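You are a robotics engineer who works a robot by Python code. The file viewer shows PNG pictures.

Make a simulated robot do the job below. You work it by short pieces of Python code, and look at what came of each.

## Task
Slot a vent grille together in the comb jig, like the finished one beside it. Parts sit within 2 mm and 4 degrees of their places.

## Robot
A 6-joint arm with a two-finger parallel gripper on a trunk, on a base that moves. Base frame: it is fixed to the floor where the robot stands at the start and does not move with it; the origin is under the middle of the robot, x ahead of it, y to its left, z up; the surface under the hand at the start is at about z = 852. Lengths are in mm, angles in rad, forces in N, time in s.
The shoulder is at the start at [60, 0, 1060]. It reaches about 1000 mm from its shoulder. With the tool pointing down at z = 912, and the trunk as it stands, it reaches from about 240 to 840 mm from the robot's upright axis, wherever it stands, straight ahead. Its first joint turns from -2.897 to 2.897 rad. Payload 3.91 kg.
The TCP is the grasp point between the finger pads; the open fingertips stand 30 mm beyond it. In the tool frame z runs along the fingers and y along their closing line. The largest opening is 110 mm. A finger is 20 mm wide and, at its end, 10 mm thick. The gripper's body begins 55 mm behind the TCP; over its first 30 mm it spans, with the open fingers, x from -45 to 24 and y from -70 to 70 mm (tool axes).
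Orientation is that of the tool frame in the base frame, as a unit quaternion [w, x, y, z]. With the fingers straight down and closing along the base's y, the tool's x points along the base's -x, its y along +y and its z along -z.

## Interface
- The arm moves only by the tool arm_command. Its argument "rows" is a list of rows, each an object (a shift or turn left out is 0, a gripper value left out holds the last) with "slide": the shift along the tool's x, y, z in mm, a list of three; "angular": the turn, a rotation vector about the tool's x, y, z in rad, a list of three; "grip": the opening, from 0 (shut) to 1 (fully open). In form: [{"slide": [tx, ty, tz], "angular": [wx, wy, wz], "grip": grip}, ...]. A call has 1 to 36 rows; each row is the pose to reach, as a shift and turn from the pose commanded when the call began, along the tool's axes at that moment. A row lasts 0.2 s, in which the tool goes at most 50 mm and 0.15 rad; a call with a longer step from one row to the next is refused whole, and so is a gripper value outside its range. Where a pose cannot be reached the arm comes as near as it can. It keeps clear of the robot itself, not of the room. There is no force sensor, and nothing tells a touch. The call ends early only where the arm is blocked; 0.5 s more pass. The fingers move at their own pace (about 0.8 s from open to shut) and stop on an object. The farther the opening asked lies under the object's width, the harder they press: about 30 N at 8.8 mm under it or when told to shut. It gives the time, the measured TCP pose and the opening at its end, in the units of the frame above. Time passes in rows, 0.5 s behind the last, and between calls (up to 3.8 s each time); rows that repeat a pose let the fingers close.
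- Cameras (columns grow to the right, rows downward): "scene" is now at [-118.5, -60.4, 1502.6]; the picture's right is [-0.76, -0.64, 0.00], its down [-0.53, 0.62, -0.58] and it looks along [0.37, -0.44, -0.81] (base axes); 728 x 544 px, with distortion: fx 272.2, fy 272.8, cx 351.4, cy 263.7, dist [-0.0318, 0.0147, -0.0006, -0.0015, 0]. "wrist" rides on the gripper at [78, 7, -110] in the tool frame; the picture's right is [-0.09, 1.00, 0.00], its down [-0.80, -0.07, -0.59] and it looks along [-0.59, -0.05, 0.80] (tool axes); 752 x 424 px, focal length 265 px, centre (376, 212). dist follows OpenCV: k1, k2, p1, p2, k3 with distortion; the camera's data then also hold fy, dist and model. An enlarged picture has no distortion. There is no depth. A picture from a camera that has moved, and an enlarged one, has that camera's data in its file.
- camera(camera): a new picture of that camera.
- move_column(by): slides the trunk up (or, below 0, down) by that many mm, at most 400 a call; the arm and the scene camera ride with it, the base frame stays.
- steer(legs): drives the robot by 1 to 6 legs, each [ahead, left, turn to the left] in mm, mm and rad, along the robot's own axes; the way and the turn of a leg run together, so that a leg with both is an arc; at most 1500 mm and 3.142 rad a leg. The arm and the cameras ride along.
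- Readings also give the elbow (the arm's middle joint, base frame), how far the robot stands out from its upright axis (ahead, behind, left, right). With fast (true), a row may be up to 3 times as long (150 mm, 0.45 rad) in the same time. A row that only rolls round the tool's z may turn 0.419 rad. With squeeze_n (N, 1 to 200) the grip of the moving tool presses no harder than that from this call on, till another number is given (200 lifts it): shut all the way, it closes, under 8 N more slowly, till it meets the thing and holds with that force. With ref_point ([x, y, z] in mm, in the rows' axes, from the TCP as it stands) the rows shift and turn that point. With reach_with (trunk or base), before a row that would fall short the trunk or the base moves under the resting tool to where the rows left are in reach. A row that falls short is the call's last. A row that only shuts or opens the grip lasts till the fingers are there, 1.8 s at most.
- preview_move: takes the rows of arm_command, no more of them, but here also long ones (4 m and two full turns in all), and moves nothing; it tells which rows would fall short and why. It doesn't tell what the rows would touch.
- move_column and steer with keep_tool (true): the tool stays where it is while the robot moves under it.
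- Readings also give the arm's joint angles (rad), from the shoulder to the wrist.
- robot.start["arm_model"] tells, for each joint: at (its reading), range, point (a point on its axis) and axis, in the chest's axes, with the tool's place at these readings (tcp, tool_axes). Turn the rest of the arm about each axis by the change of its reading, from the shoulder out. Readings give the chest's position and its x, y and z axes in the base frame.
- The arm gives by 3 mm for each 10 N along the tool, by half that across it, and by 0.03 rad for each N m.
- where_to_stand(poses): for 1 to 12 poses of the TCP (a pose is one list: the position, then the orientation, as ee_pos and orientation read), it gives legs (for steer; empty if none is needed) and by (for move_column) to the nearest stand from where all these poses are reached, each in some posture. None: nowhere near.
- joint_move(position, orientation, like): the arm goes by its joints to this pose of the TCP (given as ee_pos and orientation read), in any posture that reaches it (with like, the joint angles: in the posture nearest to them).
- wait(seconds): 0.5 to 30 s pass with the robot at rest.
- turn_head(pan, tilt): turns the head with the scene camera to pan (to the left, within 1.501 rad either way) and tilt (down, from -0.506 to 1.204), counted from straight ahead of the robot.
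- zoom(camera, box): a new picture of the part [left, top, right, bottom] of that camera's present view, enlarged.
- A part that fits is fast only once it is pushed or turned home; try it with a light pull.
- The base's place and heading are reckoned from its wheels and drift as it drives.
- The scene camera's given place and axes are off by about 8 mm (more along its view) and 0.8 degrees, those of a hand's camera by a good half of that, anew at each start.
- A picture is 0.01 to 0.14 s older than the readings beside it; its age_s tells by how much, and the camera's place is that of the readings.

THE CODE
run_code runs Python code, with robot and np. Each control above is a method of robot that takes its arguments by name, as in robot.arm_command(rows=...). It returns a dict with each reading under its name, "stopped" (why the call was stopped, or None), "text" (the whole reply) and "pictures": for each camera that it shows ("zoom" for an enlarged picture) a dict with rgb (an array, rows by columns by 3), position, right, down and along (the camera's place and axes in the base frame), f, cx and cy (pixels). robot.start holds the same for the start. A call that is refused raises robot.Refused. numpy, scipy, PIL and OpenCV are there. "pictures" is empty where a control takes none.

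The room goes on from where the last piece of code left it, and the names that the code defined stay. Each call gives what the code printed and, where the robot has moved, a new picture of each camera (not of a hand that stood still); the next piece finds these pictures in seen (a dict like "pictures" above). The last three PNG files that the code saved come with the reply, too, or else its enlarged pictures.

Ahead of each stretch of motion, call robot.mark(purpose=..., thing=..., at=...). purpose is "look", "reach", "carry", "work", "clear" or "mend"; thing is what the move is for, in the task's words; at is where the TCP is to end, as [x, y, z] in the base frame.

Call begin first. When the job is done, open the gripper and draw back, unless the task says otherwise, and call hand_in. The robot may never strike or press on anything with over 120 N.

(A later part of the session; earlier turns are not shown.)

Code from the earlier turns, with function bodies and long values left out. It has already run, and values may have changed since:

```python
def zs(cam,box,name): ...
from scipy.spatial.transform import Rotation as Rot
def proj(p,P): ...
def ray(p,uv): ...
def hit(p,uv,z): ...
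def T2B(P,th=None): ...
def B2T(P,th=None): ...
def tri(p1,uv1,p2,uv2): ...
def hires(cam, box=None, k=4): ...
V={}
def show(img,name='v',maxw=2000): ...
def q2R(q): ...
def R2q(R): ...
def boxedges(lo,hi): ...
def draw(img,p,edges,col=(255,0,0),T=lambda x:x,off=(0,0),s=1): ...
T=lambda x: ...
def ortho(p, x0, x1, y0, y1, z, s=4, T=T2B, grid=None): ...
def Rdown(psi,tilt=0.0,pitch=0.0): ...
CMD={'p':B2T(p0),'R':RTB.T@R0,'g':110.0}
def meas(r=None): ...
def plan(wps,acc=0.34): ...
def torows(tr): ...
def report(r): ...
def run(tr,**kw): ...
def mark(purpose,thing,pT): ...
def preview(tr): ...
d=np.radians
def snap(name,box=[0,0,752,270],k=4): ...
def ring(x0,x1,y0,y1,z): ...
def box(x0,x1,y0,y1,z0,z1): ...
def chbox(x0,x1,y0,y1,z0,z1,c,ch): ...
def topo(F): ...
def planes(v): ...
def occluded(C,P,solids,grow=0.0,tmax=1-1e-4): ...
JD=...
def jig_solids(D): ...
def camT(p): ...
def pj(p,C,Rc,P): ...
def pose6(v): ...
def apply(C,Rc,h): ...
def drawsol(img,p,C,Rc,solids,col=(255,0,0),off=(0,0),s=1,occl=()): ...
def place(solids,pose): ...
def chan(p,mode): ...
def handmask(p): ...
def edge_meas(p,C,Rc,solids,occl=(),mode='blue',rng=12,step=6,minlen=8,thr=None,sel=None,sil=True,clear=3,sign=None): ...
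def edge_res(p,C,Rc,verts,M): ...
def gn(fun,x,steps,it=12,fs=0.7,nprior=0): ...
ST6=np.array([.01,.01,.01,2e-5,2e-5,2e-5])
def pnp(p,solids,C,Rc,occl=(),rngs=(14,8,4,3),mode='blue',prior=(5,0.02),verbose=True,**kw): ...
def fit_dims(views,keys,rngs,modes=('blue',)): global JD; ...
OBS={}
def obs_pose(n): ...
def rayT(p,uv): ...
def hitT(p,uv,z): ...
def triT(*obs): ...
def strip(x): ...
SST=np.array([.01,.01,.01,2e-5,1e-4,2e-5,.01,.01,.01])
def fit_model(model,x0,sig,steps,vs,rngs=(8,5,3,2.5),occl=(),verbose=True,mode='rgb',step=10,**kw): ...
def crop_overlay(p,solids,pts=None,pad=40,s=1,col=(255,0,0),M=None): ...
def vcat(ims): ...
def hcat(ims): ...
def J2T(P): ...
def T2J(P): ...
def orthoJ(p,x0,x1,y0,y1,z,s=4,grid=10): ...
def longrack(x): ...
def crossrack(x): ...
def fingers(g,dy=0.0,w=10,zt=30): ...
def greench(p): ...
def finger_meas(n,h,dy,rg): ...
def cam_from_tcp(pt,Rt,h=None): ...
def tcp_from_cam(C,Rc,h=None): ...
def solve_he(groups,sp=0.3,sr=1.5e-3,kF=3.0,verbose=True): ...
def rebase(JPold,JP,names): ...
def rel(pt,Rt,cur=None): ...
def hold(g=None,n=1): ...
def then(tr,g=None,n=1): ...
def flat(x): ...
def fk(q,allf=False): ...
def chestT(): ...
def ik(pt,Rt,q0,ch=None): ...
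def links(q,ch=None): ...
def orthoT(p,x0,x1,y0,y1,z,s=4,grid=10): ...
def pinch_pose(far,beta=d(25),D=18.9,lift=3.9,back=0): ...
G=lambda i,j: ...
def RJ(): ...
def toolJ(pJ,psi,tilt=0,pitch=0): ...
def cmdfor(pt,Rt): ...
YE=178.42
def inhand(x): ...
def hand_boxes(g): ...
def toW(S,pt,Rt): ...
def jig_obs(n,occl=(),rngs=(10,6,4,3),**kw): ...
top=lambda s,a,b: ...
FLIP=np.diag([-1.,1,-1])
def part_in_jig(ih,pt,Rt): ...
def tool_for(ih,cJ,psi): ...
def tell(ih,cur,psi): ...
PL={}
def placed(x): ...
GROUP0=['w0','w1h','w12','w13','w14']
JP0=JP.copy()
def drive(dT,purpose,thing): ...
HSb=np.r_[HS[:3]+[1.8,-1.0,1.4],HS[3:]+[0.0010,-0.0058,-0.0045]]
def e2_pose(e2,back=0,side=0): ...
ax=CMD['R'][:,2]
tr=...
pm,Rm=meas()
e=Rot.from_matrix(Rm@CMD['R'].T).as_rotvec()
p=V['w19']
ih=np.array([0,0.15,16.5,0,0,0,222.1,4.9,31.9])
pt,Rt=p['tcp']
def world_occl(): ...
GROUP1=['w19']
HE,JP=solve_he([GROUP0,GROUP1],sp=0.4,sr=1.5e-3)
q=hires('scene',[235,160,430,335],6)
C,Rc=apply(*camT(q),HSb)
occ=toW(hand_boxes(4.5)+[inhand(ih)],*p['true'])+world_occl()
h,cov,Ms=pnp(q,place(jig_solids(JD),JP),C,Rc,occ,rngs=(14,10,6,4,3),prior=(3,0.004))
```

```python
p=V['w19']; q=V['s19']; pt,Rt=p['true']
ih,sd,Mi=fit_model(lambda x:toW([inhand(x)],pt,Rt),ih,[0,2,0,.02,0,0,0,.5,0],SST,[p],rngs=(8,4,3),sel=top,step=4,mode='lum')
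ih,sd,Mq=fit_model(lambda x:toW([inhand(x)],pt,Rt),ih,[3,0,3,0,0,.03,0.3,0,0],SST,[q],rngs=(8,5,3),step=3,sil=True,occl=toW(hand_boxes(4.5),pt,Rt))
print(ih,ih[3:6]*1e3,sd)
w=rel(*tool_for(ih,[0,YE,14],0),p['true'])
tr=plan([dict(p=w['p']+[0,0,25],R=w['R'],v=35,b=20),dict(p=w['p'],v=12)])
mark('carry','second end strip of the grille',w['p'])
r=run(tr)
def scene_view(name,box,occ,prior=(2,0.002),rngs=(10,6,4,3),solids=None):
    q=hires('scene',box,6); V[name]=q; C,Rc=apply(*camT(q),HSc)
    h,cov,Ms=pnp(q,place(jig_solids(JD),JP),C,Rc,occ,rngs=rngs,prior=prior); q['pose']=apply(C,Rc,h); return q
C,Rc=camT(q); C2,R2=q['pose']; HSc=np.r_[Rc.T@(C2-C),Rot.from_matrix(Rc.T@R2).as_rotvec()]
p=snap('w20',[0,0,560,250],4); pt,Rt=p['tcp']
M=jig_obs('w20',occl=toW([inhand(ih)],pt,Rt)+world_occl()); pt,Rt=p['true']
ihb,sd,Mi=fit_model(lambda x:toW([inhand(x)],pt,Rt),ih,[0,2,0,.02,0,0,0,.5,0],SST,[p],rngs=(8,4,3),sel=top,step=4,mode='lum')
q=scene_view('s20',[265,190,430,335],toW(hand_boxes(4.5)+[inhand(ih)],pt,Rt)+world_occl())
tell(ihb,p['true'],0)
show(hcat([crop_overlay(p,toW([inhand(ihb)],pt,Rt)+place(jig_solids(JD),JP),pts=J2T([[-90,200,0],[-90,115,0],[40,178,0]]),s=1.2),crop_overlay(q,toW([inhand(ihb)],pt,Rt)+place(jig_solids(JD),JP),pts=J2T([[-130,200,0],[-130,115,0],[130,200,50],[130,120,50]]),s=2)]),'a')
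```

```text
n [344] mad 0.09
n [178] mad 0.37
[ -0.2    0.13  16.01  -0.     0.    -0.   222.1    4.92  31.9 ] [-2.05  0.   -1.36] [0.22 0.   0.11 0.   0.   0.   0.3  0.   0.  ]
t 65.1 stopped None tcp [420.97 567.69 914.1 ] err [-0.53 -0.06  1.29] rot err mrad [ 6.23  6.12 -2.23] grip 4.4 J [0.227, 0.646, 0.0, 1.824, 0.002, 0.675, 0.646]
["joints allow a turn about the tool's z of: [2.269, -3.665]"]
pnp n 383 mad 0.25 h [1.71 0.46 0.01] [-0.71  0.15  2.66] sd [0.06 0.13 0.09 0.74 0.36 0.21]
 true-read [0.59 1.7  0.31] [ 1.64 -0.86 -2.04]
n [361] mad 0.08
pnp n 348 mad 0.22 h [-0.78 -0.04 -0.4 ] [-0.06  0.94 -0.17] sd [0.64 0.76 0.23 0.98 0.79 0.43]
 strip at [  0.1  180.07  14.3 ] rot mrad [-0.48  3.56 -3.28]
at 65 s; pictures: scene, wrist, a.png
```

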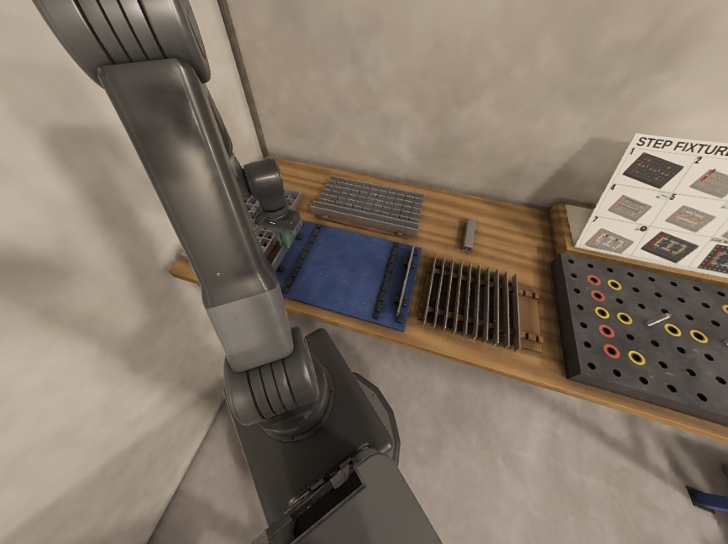

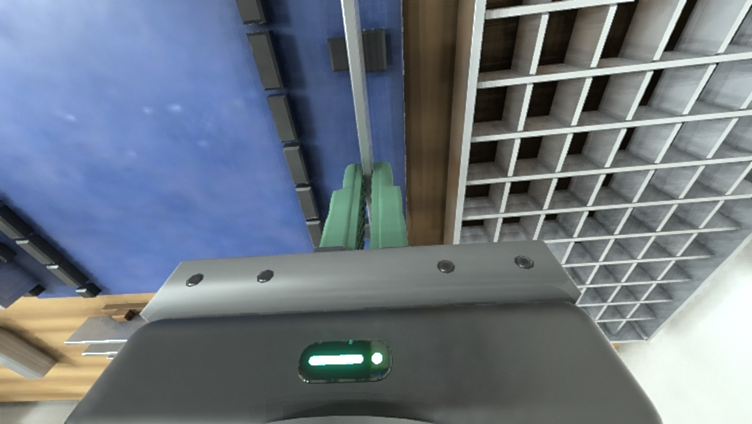

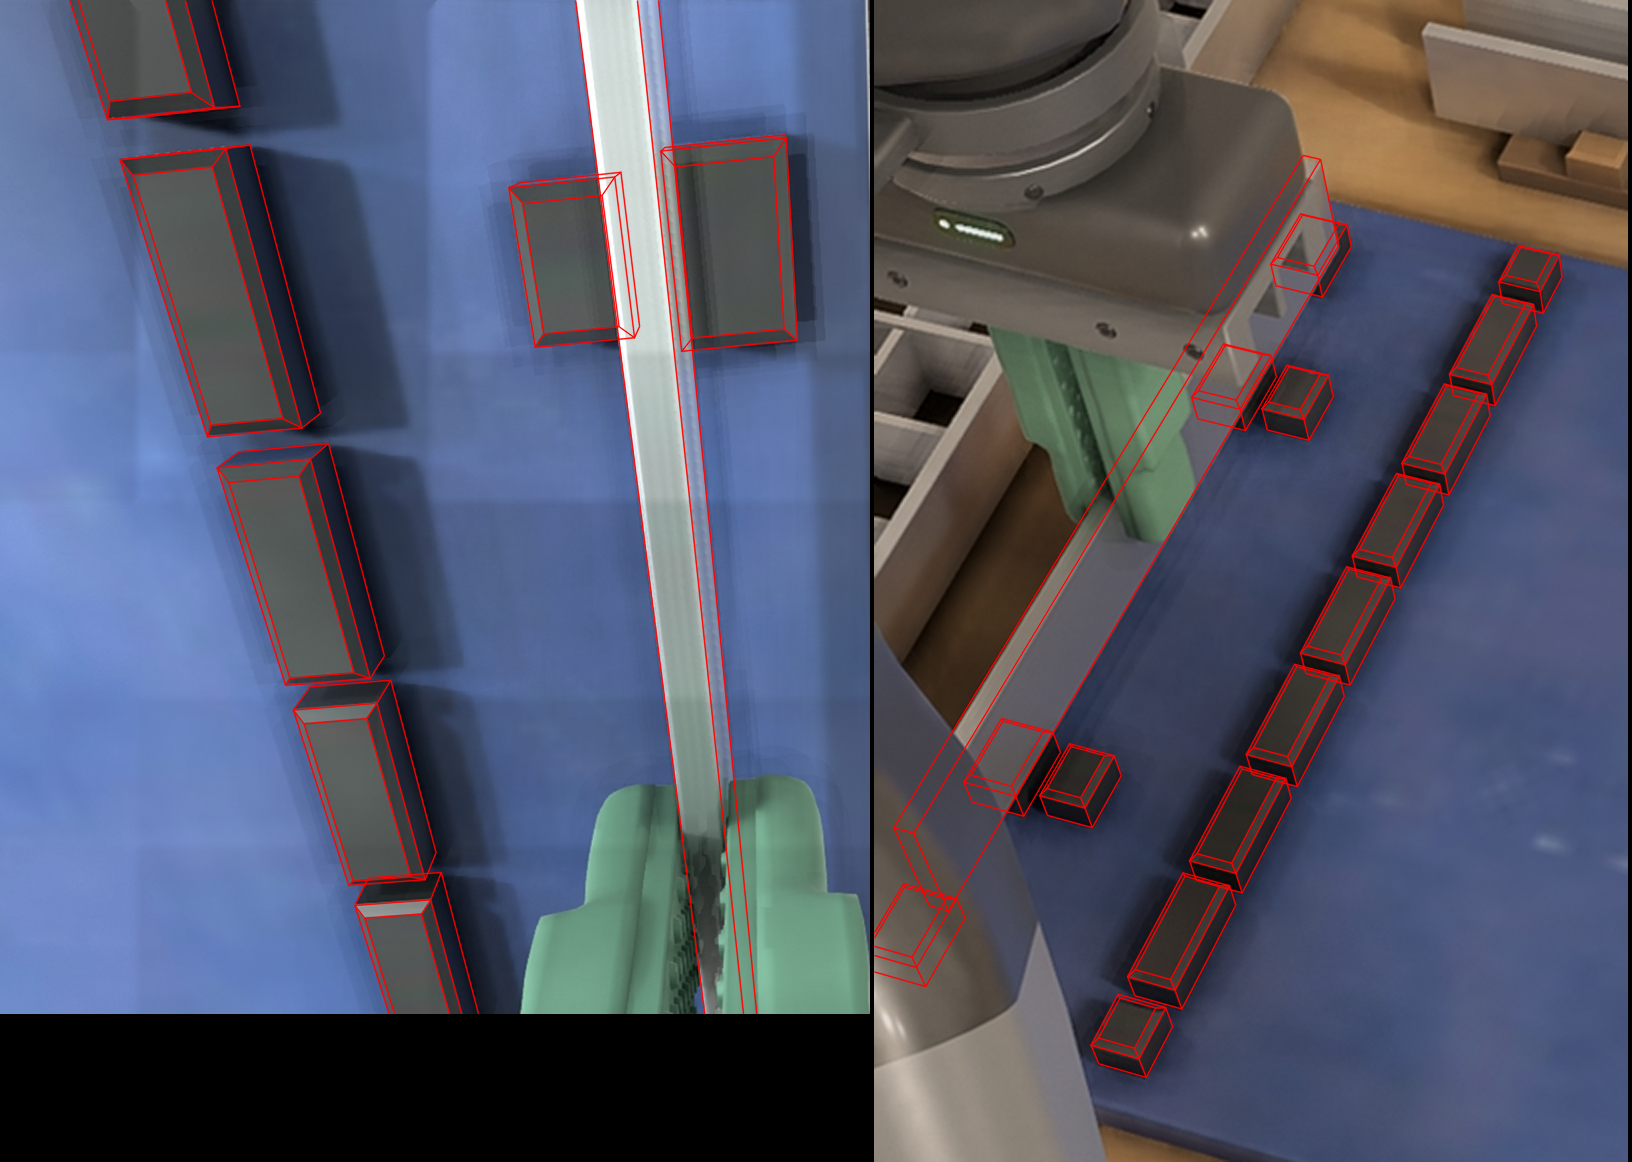

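```python
ih=ihb.copy()
t_=tool_for(ih,[0,YE-0.1,-0.6],0); cur=V['w20']['true']
e=Rot.from_matrix(t_[1]@cur[1].T).as_rotvec()
w=rel(t_[0],Rot.from_rotvec(0.6*e).as_matrix()@cur[1],cur)
tr=plan([dict(p=w['p']+[0,0,12.8],R=w['R'],v=2.5),dict(p=w['p'],v=4)])
mark('carry','second end strip of the grille',w['p'])
r=run(tr)
p=snap('w21',[0,0,470,250],4); pt,Rt=p['tcp']
M=jig_obs('w21',occl=toW([inhand(ih)],pt,Rt)+world_occl()); pt,Rt=p['true']
ihb,sd,Mi=fit_model(lambda x:toW([inhand(x)],pt,Rt),ih,[0,2,0,.02,0,0,0,.5,0],SST,[p],rngs=(8,4,3),sel=top,step=4,mode='lum')
q=scene_view('s21',[265,190,430,335],toW(hand_boxes(4.5)+[inhand(ih)],pt,Rt)+world_occl())
tell(ihb,p['true'],0)
show(hcat([crop_overlay(p,toW([inhand(ihb)],pt,Rt),pts=J2T([[-90,200,0],[-90,145,0],[40,178,0]]),s=1.2),crop_overlay(q,toW([inhand(ihb)],pt,Rt),pts=J2T([[-130,200,0],[-130,115,0],[130,200,50],[130,120,50]]),s=2)]),'a')
```

```text
t 66.6 stopped None tcp [419.92 565.83 900.9 ] err [-1.31 -0.15  2.98] rot err mrad [ 4.85  1.12 -5.98] grip 4.4 J [0.229, 0.677, 0.0, 1.834, -0.002, 0.63, 0.648]
["joints allow a turn about the tool's z of: [2.269, -3.665]"]
pnp n 320 mad 0.91 h [1.79 3.71 0.87] [17.46  1.39 -0.89] sd [0.07 0.13 0.1  0.89 0.44 0.27]
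 true-read [1.67 1.85 0.12] [ 2.04 17.36  1.44]
n [354] mad 0.07
pnp n 336 mad 0.2 h [-1.06 -0.01 -0.39] [-0.08  1.2  -0.36] sd [0.64 0.78 0.23 1.01 0.79 0.43]
 strip at [ -0.41 178.33   0.91] rot mrad [-1.18 14.65 -1.57]
at 67 s; pictures: scene, wrist, a.png
```

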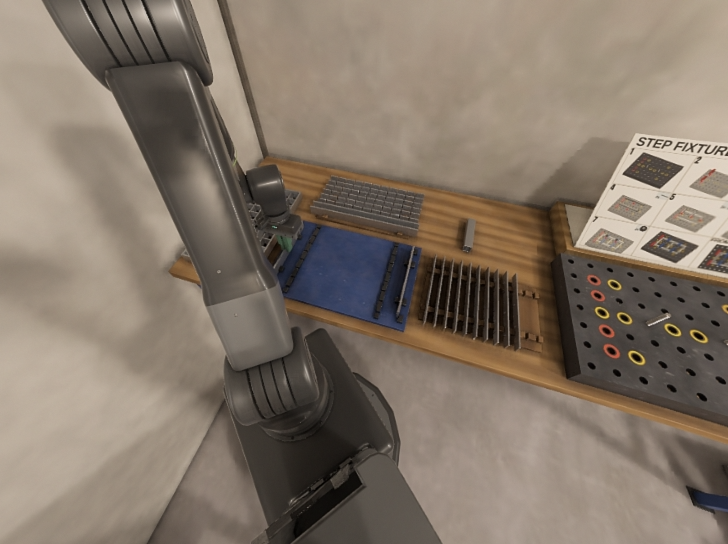

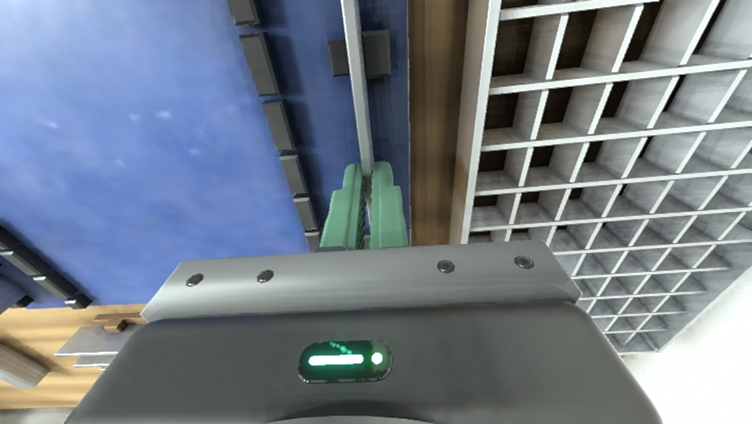

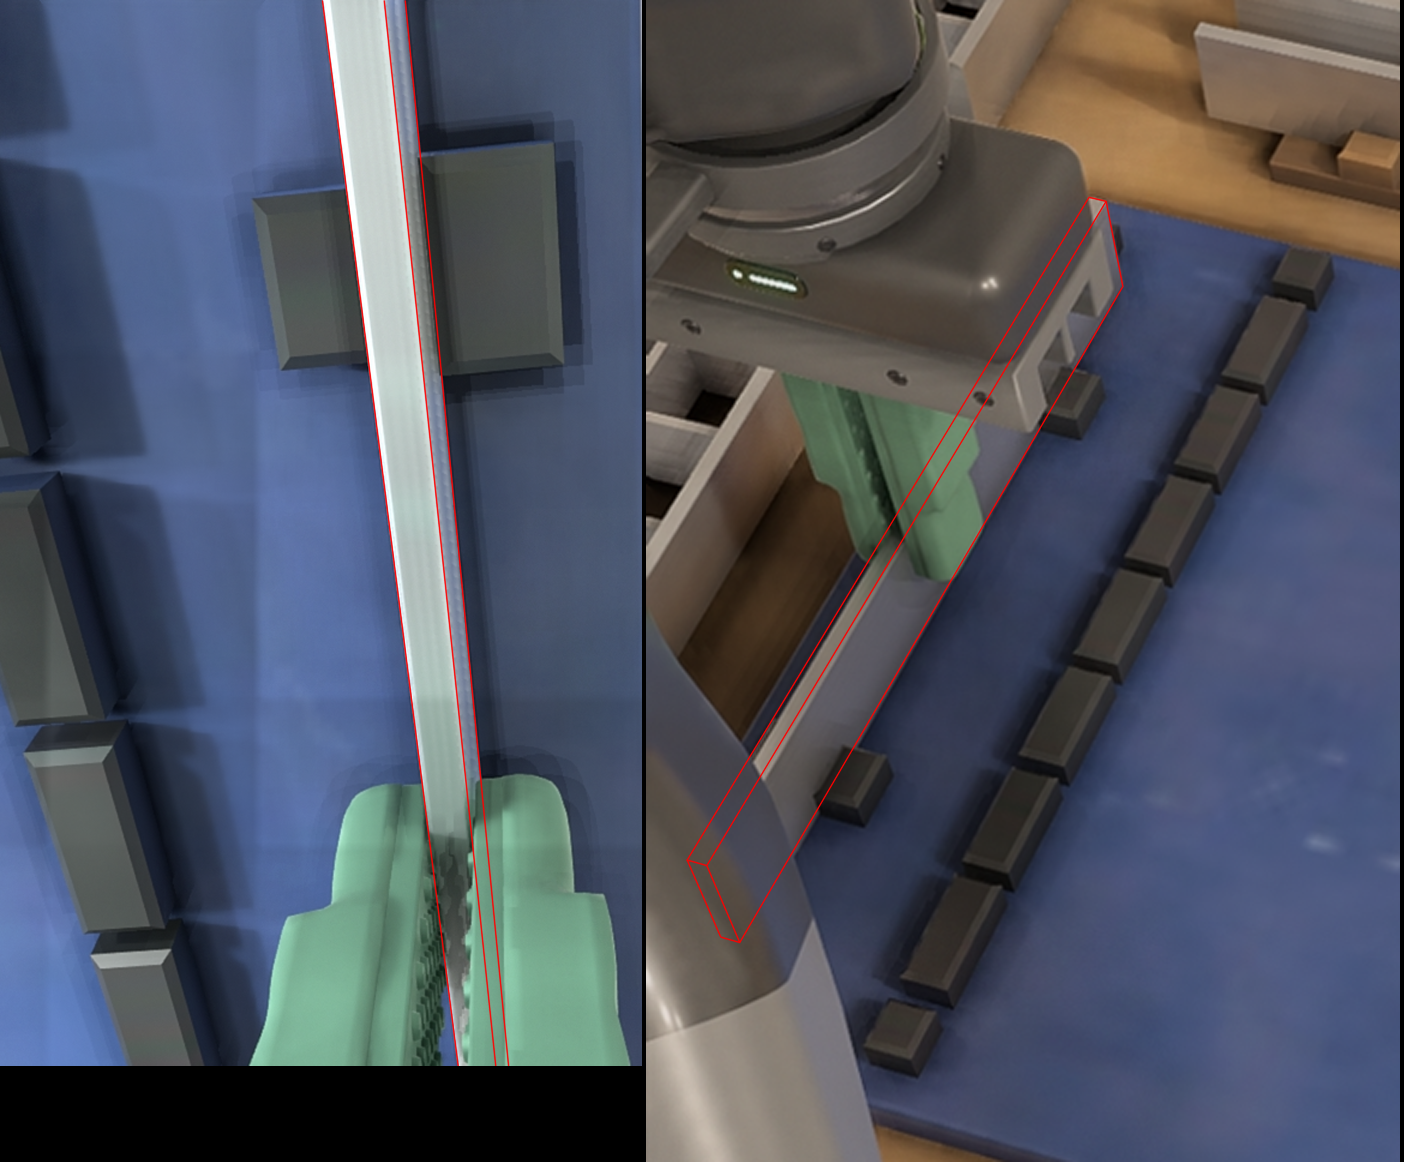

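```python
GROUP1=['w19','w20']
HE,JP=solve_he([GROUP0,GROUP1],sp=0.5,sr=1.5e-3,verbose=False); print(JP[:3],JP[3:]*1e3)
def jig_obs(n,occl=(),rngs=(14,10,6,4,3),prior=(1.0,0.002),verbose=True):
    p=V[n]; C1,R1=cam_from_tcp(*p['tcp']); S=place(jig_solids(JD),JP); verts=np.vstack(S)
    pt,Rt=p['tcp']
    def cam(x): return cam_from_tcp(pt+x[:3],Rot.from_rotvec(x[3:]).as_matrix()@Rt)
    x=np.zeros(6)
    for i,rg in enumerate(rngs):
        sg=np.repeat([prior[0],prior[1]*(0.1 if i<2 else 1)],3)
        M=edge_meas(p,*cam(x),S,occl,'blue',rg)
        x,cov,res=gn(lambda y:np.r_[edge_res(p,*cam(y),verts,M),y/sg],x,ST6,nprior=6,fs=2.0 if i<2 else 0.7)
    C2,R2=cam(x); t,R=pose6(JP); p['pose']=(C2,R2); p['true']=tcp_from_cam(C2,R2); p['cov']=cov
    OBS[n]=dict(Cj=R.T@(C2-t),Rj=R.T@R2,cov=cov,n=len(M)); p['mad']=np.median(np.abs(res[:-6]))
    if verbose: print(' jig fit n',len(M),'mad %.2f'%p['mad'],'true-read',x[:3],x[3:]*1e3,'sd',np.sqrt(np.diag(cov))*[1,1,1,1e3,1e3,1e3])
    return M
p=V['w21']; pt,Rt=p['tcp']
M=jig_obs('w21',occl=toW([inhand(ih)],pt,Rt)+world_occl()); pt,Rt=p['true']
ihb,sd,Mi=fit_model(lambda x:toW([inhand(x)],pt,Rt),ih,[0,2,0,.02,0,0,0,.5,0],SST,[p],rngs=(8,4,3),sel=top,step=4,mode='lum')
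q=V['s21']; C,Rc=apply(*camT(q),HSc); h,cov,Ms=pnp(q,place(jig_solids(JD),JP),C,Rc,toW(hand_boxes(4.5)+[inhand(ih)],pt,Rt)+world_occl(),rngs=(8,5,3),prior=(2,.002)); q['pose']=apply(C,Rc,h)
tell(ihb,p['true'],0)
show(hcat([crop_overlay(p,toW([inhand(ihb)],pt,Rt)+place(jig_solids(JD),JP),pts=J2T([[-90,200,0],[-90,115,0],[40,178,0]]),s=1.2),crop_overlay(q,toW([inhand(ihb)],pt,Rt),pts=J2T([[-100,200,0],[-100,150,0],[130,200,50],[130,150,50]]),s=3)]),'a')
```

```text
[421.79 388.45 852.29] [-1.45  0.23  4.07]
 jig fit n 336 mad 0.23 true-read [ 0.68  0.89 -0.33] [2.16 2.91 1.9 ] sd [0.04 0.02 0.07 0.33 0.72 0.24]
n [352] mad 0.08
pnp n 335 mad 0.2 h [-0.14 -0.07 -0.66] [-0.55  1.15 -1.95] sd [0.65 0.78 0.23 1.02 0.79 0.45]
 strip at [ -0.28 178.36   0.63] rot mrad [-0.02 -0.37 -2.28]
at 67 s; pictures: a.png
```

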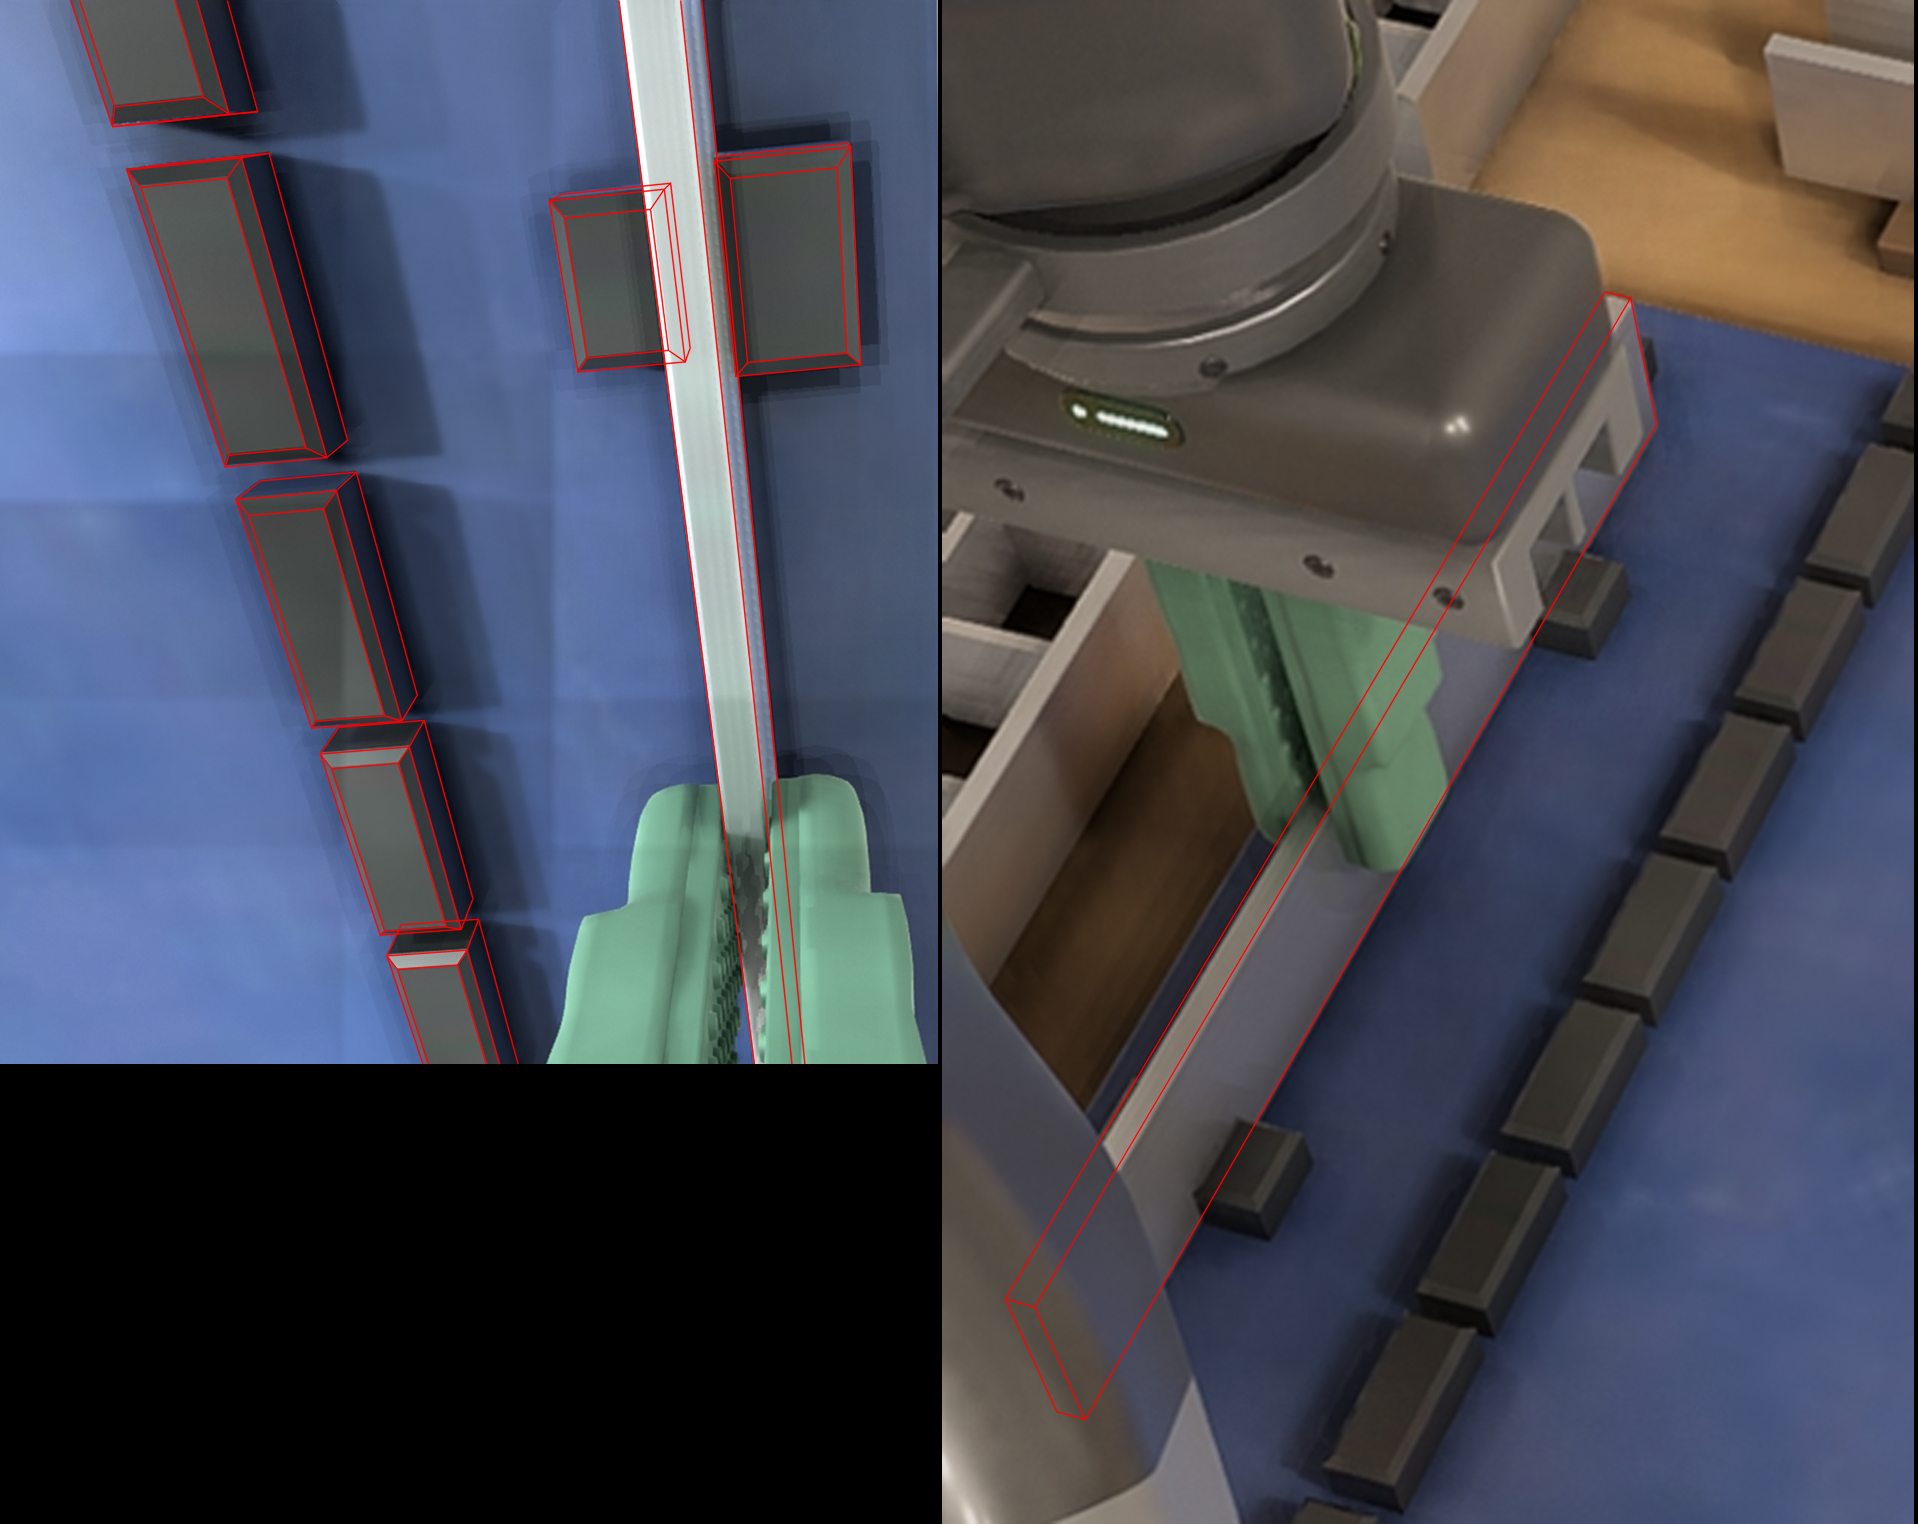

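```python
PL['endL']=np.array([-0.28,178.36,0,0,0,0,222.1,4.85,31.9])
GROUP1=['w19','w20','w21']
HE,JP=solve_he([GROUP0,GROUP1],sp=0.5,sr=1.5e-3)
def repose():
    for n in OBS: V[n]['pose']=obs_pose(n)
repose()
def plate(x): return [J2T(chbox(-x[0],x[0],-x[1],x[1],-12,0,x[2],x[2]))]
vs=[V[n] for n in ('w0','w1h','w12','w13','w14','w19')]
x=np.array([137.,201.,0.8])
for rg in (12,6,3):
    Ms=[edge_meas(p,*p['pose'],plate(x),place(jig_solids(JD),JP)+world_occl(),'blue',rg,step=10,clear=0,sign=-1,thr=10) for p in vs]
    x,cov,res=gn(lambda y:np.r_[np.concatenate([edge_res(p,*p['pose'],np.vstack(plate(y)),M) for p,M in zip(vs,Ms)]),(y[2]-0.8)/0.5],x,np.ones(3)*.01,nprior=1)
    print(x,[len(M) for M in Ms],np.median(np.abs(res)))
PX=x
for p,M in zip(vs,Ms):
    rr=edge_res(p,*p['pose'],np.vstack(plate(PX)),M); print({(int(a),int(b)):round(float(np.median(rr[(M[:,0]==a)&(M[:,1]==b)])),2) for a,b in set(map(tuple,M[:,:2]))})
# close-ups of slot shapes
p=V['w12']; show(hcat([p['rgb'][60:420,330:760],V['w1']['rgb'][820:1050,1550:1800]]),'a')
```

```text
HE [ 3.67 -0.3  -3.74 -5.28  2.   -7.33] JP [422.86 378.89 852.82   1.08  -0.06  -8.76 421.53 388.1  852.49  -2.08  -0.18   3.69] 
sd [0.22 0.28 0.37 1.02 1.09 1.18 0.42 0.31 0.49 0.91 1.01 1.46 0.44 0.34 0.51 1.05 1.15 1.61]
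  true-read w0 [-0.14  0.45 -0.06 -0.25 -0.56 -0.86]
  true-read w1h [ 0.34  0.07 -0.08 -0.77 -1.03 -0.53]
  true-read w12 [-0.37 -0.36  0.08 -0.4  -0.51  1.2 ]
  true-read w13 [-0.5   0.03  0.66 -0.69  0.74  1.69]
  true-read w14 [ 0.66 -0.2  -0.65  2.01  0.48 -1.61]
  true-read w19 [-0.5  -1.03 -0.01 -1.34 -0.22  0.58]
  true-read w20 [ 0.02  0.46  0.22  0.02 -1.27 -1.45]
  true-read w21 [ 0.48  0.57 -0.24  1.48  2.13  1.33]
[139.6  204.49   1.32] [88, 176, 0, 0, 113, 106] 0.14449705489934672
[139.87 204.86   1.75] [300, 265, 70, 75, 200, 171] 0.3183400551435511
[139.87 204.86   1.75] [307, 265, 72, 75, 201, 172] 0.29228386848853916
{(4, 5): -0.05, (0, 3): -0.32, (5, 6): 0.23}
{(0, 1): -0.26, (10, 11): -0.19, (5, 6): -0.44, (1, 5): -1.13}
{(4, 5): 0.16}
{(4, 5): 0.32}
{(4, 5): -0.05, (10, 11): -0.27, (5, 6): 0.26}
{(6, 7): -0.13, (8, 9): -0.37, (5, 6): 0.05}
at 67 s; pictures: a.png
```

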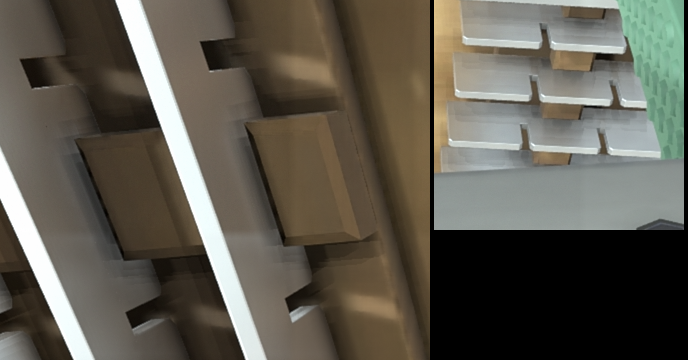

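```python
def Rpart(x): return Rot.from_euler('ZYX',[x[3],x[5],x[4]]).as_matrix()
def tooth(x0,x1,t,z0,z1,c0,c1,ch=1.5):
    return np.array(ring(x0,x1,-t/2,t/2,z0)+ring(x0,x1,-t/2,t/2,z1-ch)+ring(x0+c0,x1-c1,-t/2+1e-3,t/2-1e-3,z1),float)
SW=3.6; SC=1.5
def slotted_local(L=350.8,t=3.0,H=25,sw=None,sc=None):
    sw=SW if sw is None else sw; sc=SC if sc is None else sc
    ed=[-L/2]+[v for i in range(10) for v in ((i-4.5)*32-sw/2,(i-4.5)*32+sw/2)]+[L/2]
    return [tooth(ed[2*i],ed[2*i+1],t,H/2,H,sc,sc,sc) for i in range(11)]+[box(-L/2,L/2,-t/2,t/2,0,H/2)]
def part(x,kind):
    if kind=='slot': S=slotted_local(x[6],x[7],x[8])
    else: S=[box(-x[6]/2,x[6]/2,-x[7]/2,x[7]/2,0,x[8])]
    R=Rpart(x); return [v@R.T+x[:3] for v in S]
def inJ(x,kind='box'): return [J2T(v) for v in part(x,kind)]
def inH(x,pt,Rt,kind='box'): return toW(part(x,kind),pt,Rt@FLIP)
DIM=dict(slot=[350.8,3.0,25.],cross=[223.,3.0,25.],side=[361.4,4.85,31.9])
RACK={f'slot{i}':np.r_[236+26*i,0,-4.1,-np.pi/2,0,0,DIM['slot']] for i in range(6)}
RACK.update({f'side{i}':np.r_[184.1+26*i,0,-4.1,-np.pi/2,0,0,DIM['side']] for i in range(2)})
RACK.update({f'cross{i}':np.r_[0.05,-247.45-25*i,-4.2,0,0,0,DIM['cross']] for i in range(10)})
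def world_occl(skip=()): return [placed(x) for k,x in list(PL.items())+list(RACK.items()) if k not in skip]
PSI=-np.pi/2
def release_rows(g=16): return hold(g,1)
pt,Rt=toolJ([366,0,21+30+12],PSI); w=dict(p=pt-[0,0.3,-0.3],R=Rt)
tr=release_rows()+[(P,R,16) for P,R,g in plan([dict(p=CMD['p']+[0,0,42],v=22,b=22),dict(p=w['p']+[-25,0,32],R=w['R'],v=45,b=25),dict(p=w['p'],v=16)])]
for P,R,g in tr[::2]: print(T2J(P).round(),end=' ')
preview(tr)
mark('reach','slotted long strip',w['p'])
r=run(tr)
p=snap('w22',[100,0,660,260],4); p['pose']=cam_from_tcp(*p['tcp'])
show(drawsol(p['rgb'].copy(),p,*p['pose'],inJ(RACK['slot5'],'slot')+inJ(RACK['slot4'],'slot')+inJ(RACK['side0'])+plate(PX)),'a',1990)
```

```text
[  0. 178.  46.] [  1. 177.  73.] [ 36. 159.  89.] [ 94. 129.  90.] [152.  98.  91.] [210.  68.  92.] [268.  38.  94.] [322.  10.  95.] [352.  -0.  81.] [366.  -0.  63.] 19 rows; every row is in reach
t 71.7 stopped None tcp [786.86 390.22 916.4 ] err [-0.66  0.95  0.54] rot err mrad [5.32 3.26 0.71] grip 16.2 J [0.766, 1.213, 0.0, 0.597, 0.003, 1.332, 1.674]
["joints allow a turn about the tool's z of: [1.222, -4.538]"]
at 72 s; pictures: scene, wrist, a.png
```

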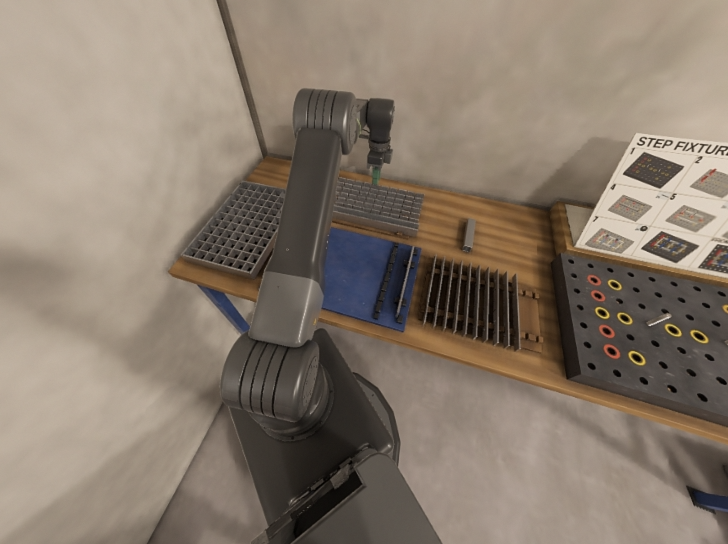

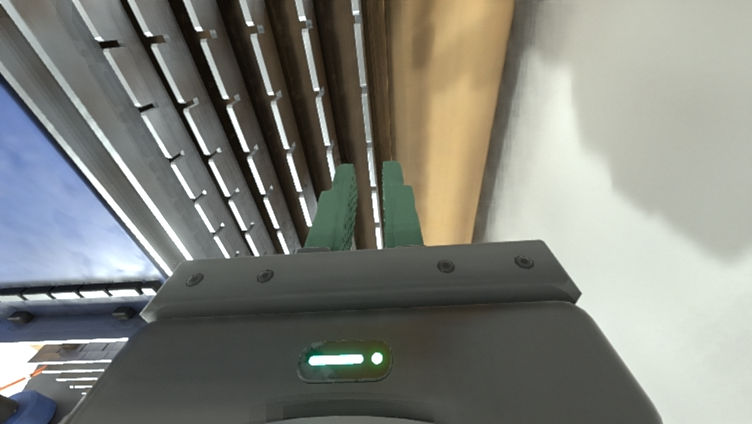

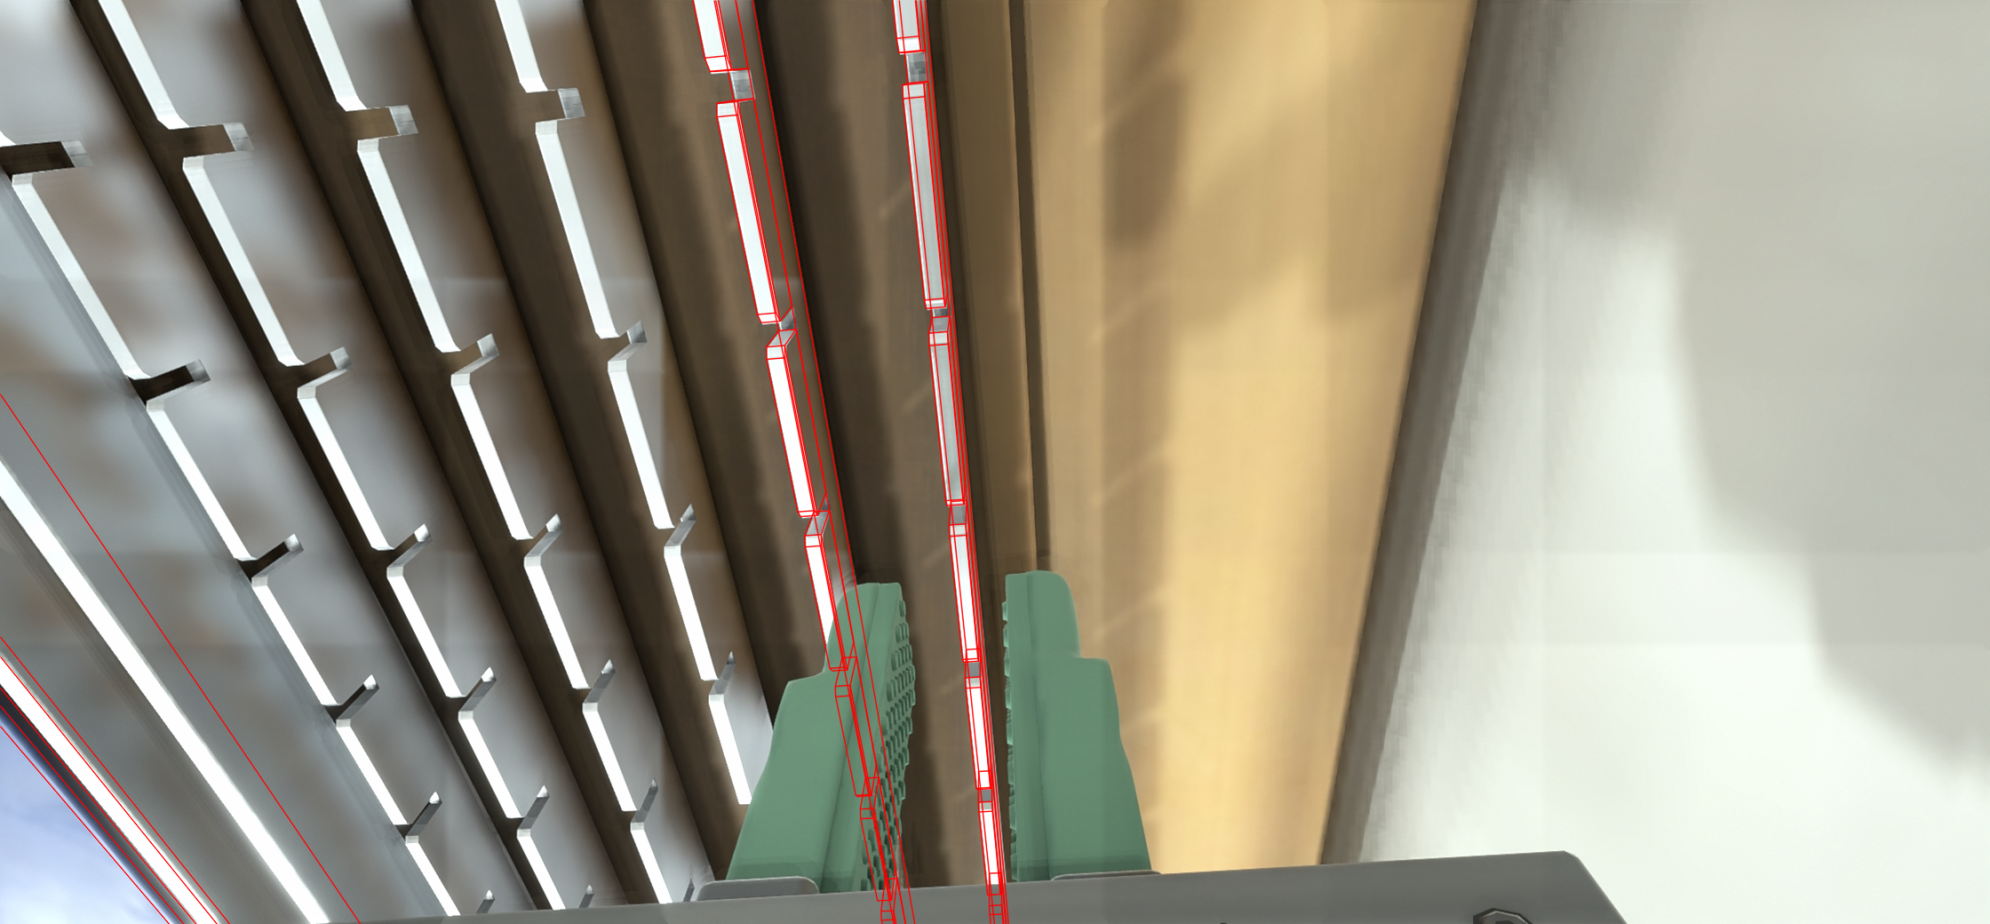

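```python
def tooth_sel(nb):
    # long top edges and the lower ends of the chamfers' sides are clean; keep top-face long edges + chamfer-foot cross edges
    return lambda s,a,b:(s%12!=11) and ((a,b) in ((8,9),(10,11)) or (a,b) in ((4,7),(5,6)))
def fit_tool(n,sets,occl=(),rngs=(12,8,5,3),prior=(1.0,0.002),verbose=True,x0=None):
    p=V[n]; pt,Rt=p['tcp']
    def cam(x): return cam_from_tcp(pt+x[:3],Rot.from_rotvec(x[3:]).as_matrix()@Rt)
    x=np.zeros(6) if x0 is None else np.array(x0,float); vs=[np.vstack(s['S']) for s in sets]
    for i,rg in enumerate(rngs):
        early=i<2 and len(rngs)>2
        sg=np.repeat([prior[0],prior[1]*(0.3 if early else 1)],3)
        Ms=[edge_meas(p,*cam(x),s['S'],list(occl)+list(s.get('occ',[])),s['mode'],rg,**s.get('kw',{})) for s in sets]
        x,cov,res=gn(lambda y:np.r_[np.concatenate([edge_res(p,*cam(y),v,M)*s.get('w',1) for v,M,s in zip(vs,Ms,sets)]),y/sg],x,ST6,nprior=6,fs=2.0 if early else 0.7)
    C2,R2=cam(x); t,R=pose6(JP); p['pose']=(C2,R2); p['true']=tcp_from_cam(C2,R2); p['cov']=cov; p['dx']=x
    OBS[n]=dict(Cj=R.T@(C2-t),Rj=R.T@R2,cov=cov); p['mad']=np.median(np.abs(res[:-6])); p['Ms']=Ms
    if verbose: print(' tool fit n',[len(M) for M in Ms],'mad %.2f'%p['mad'],'true-read',x[:3],x[3:]*1e3,'sd',np.sqrt(np.diag(cov))*[1,1,1,1e3,1e3,1e3])
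    return Ms
def slot_set(xs,sw=None,sc=None):
    S=[]
    for x in xs:
        R=Rpart(x); S+=[J2T(v@R.T+x[:3]) for v in slotted_local(x[6],x[7],x[8],sw,sc)]
    return dict(S=S,mode='lum',kw=dict(sil=False,sel=tooth_sel(0),step=5,thr=8))
p=V['w22']
Ms=fit_tool('w22',[slot_set([RACK[f'slot{i}'] for i in range(6)])],occl=inJ(RACK['side0'])+inJ(RACK['side1']))
M=Ms[0]; S=slot_set([RACK[f'slot{i}'] for i in range(6)])['S']; rr=edge_res(p,*p['pose'],np.vstack(S),M)
offs=np.r_[0,np.cumsum([len(v) for v in S])]
key=np.c_[M[:,0]-offs[M[:,5].astype(int)],M[:,1]-offs[M[:,5].astype(int)]]
for k in sorted(set(map(tuple,key))): m=(key==k).all(1); print(k,m.sum(),np.median(M[m,6]).round(2),np.std(M[m,6]).round(2))
z=robot.zoom(camera='wrist',box=[130,10,255,110])['pictures']['zoom']
show(crop_overlay(p,S,pts=J2T([[300,90,21],[372,90,21],[300,35,21],[372,35,21]]),s=2.5,M=M),'a'); show(z['rgb'],'b')
print('tool in jig',T2J(p['true'][0]))
```

```text
tool fit n [1811] mad 0.23 true-read [-0.21  0.34  0.29] [-1.41 -0.05 -0.83] sd [0.01 0.03 0.05 0.33 0.34 0.18]
(np.float64(4.0), np.float64(7.0)) 52 0.67 1.02
(np.float64(5.0), np.float64(6.0)) 55 0.42 0.45
(np.float64(8.0), np.float64(9.0)) 855 0.2 0.16
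(np.float64(10.0), np.float64(11.0)) 849 0.26 0.33
tool in jig [365.13   0.98  64.13]
at 72 s; pictures: a.png, b.png
```

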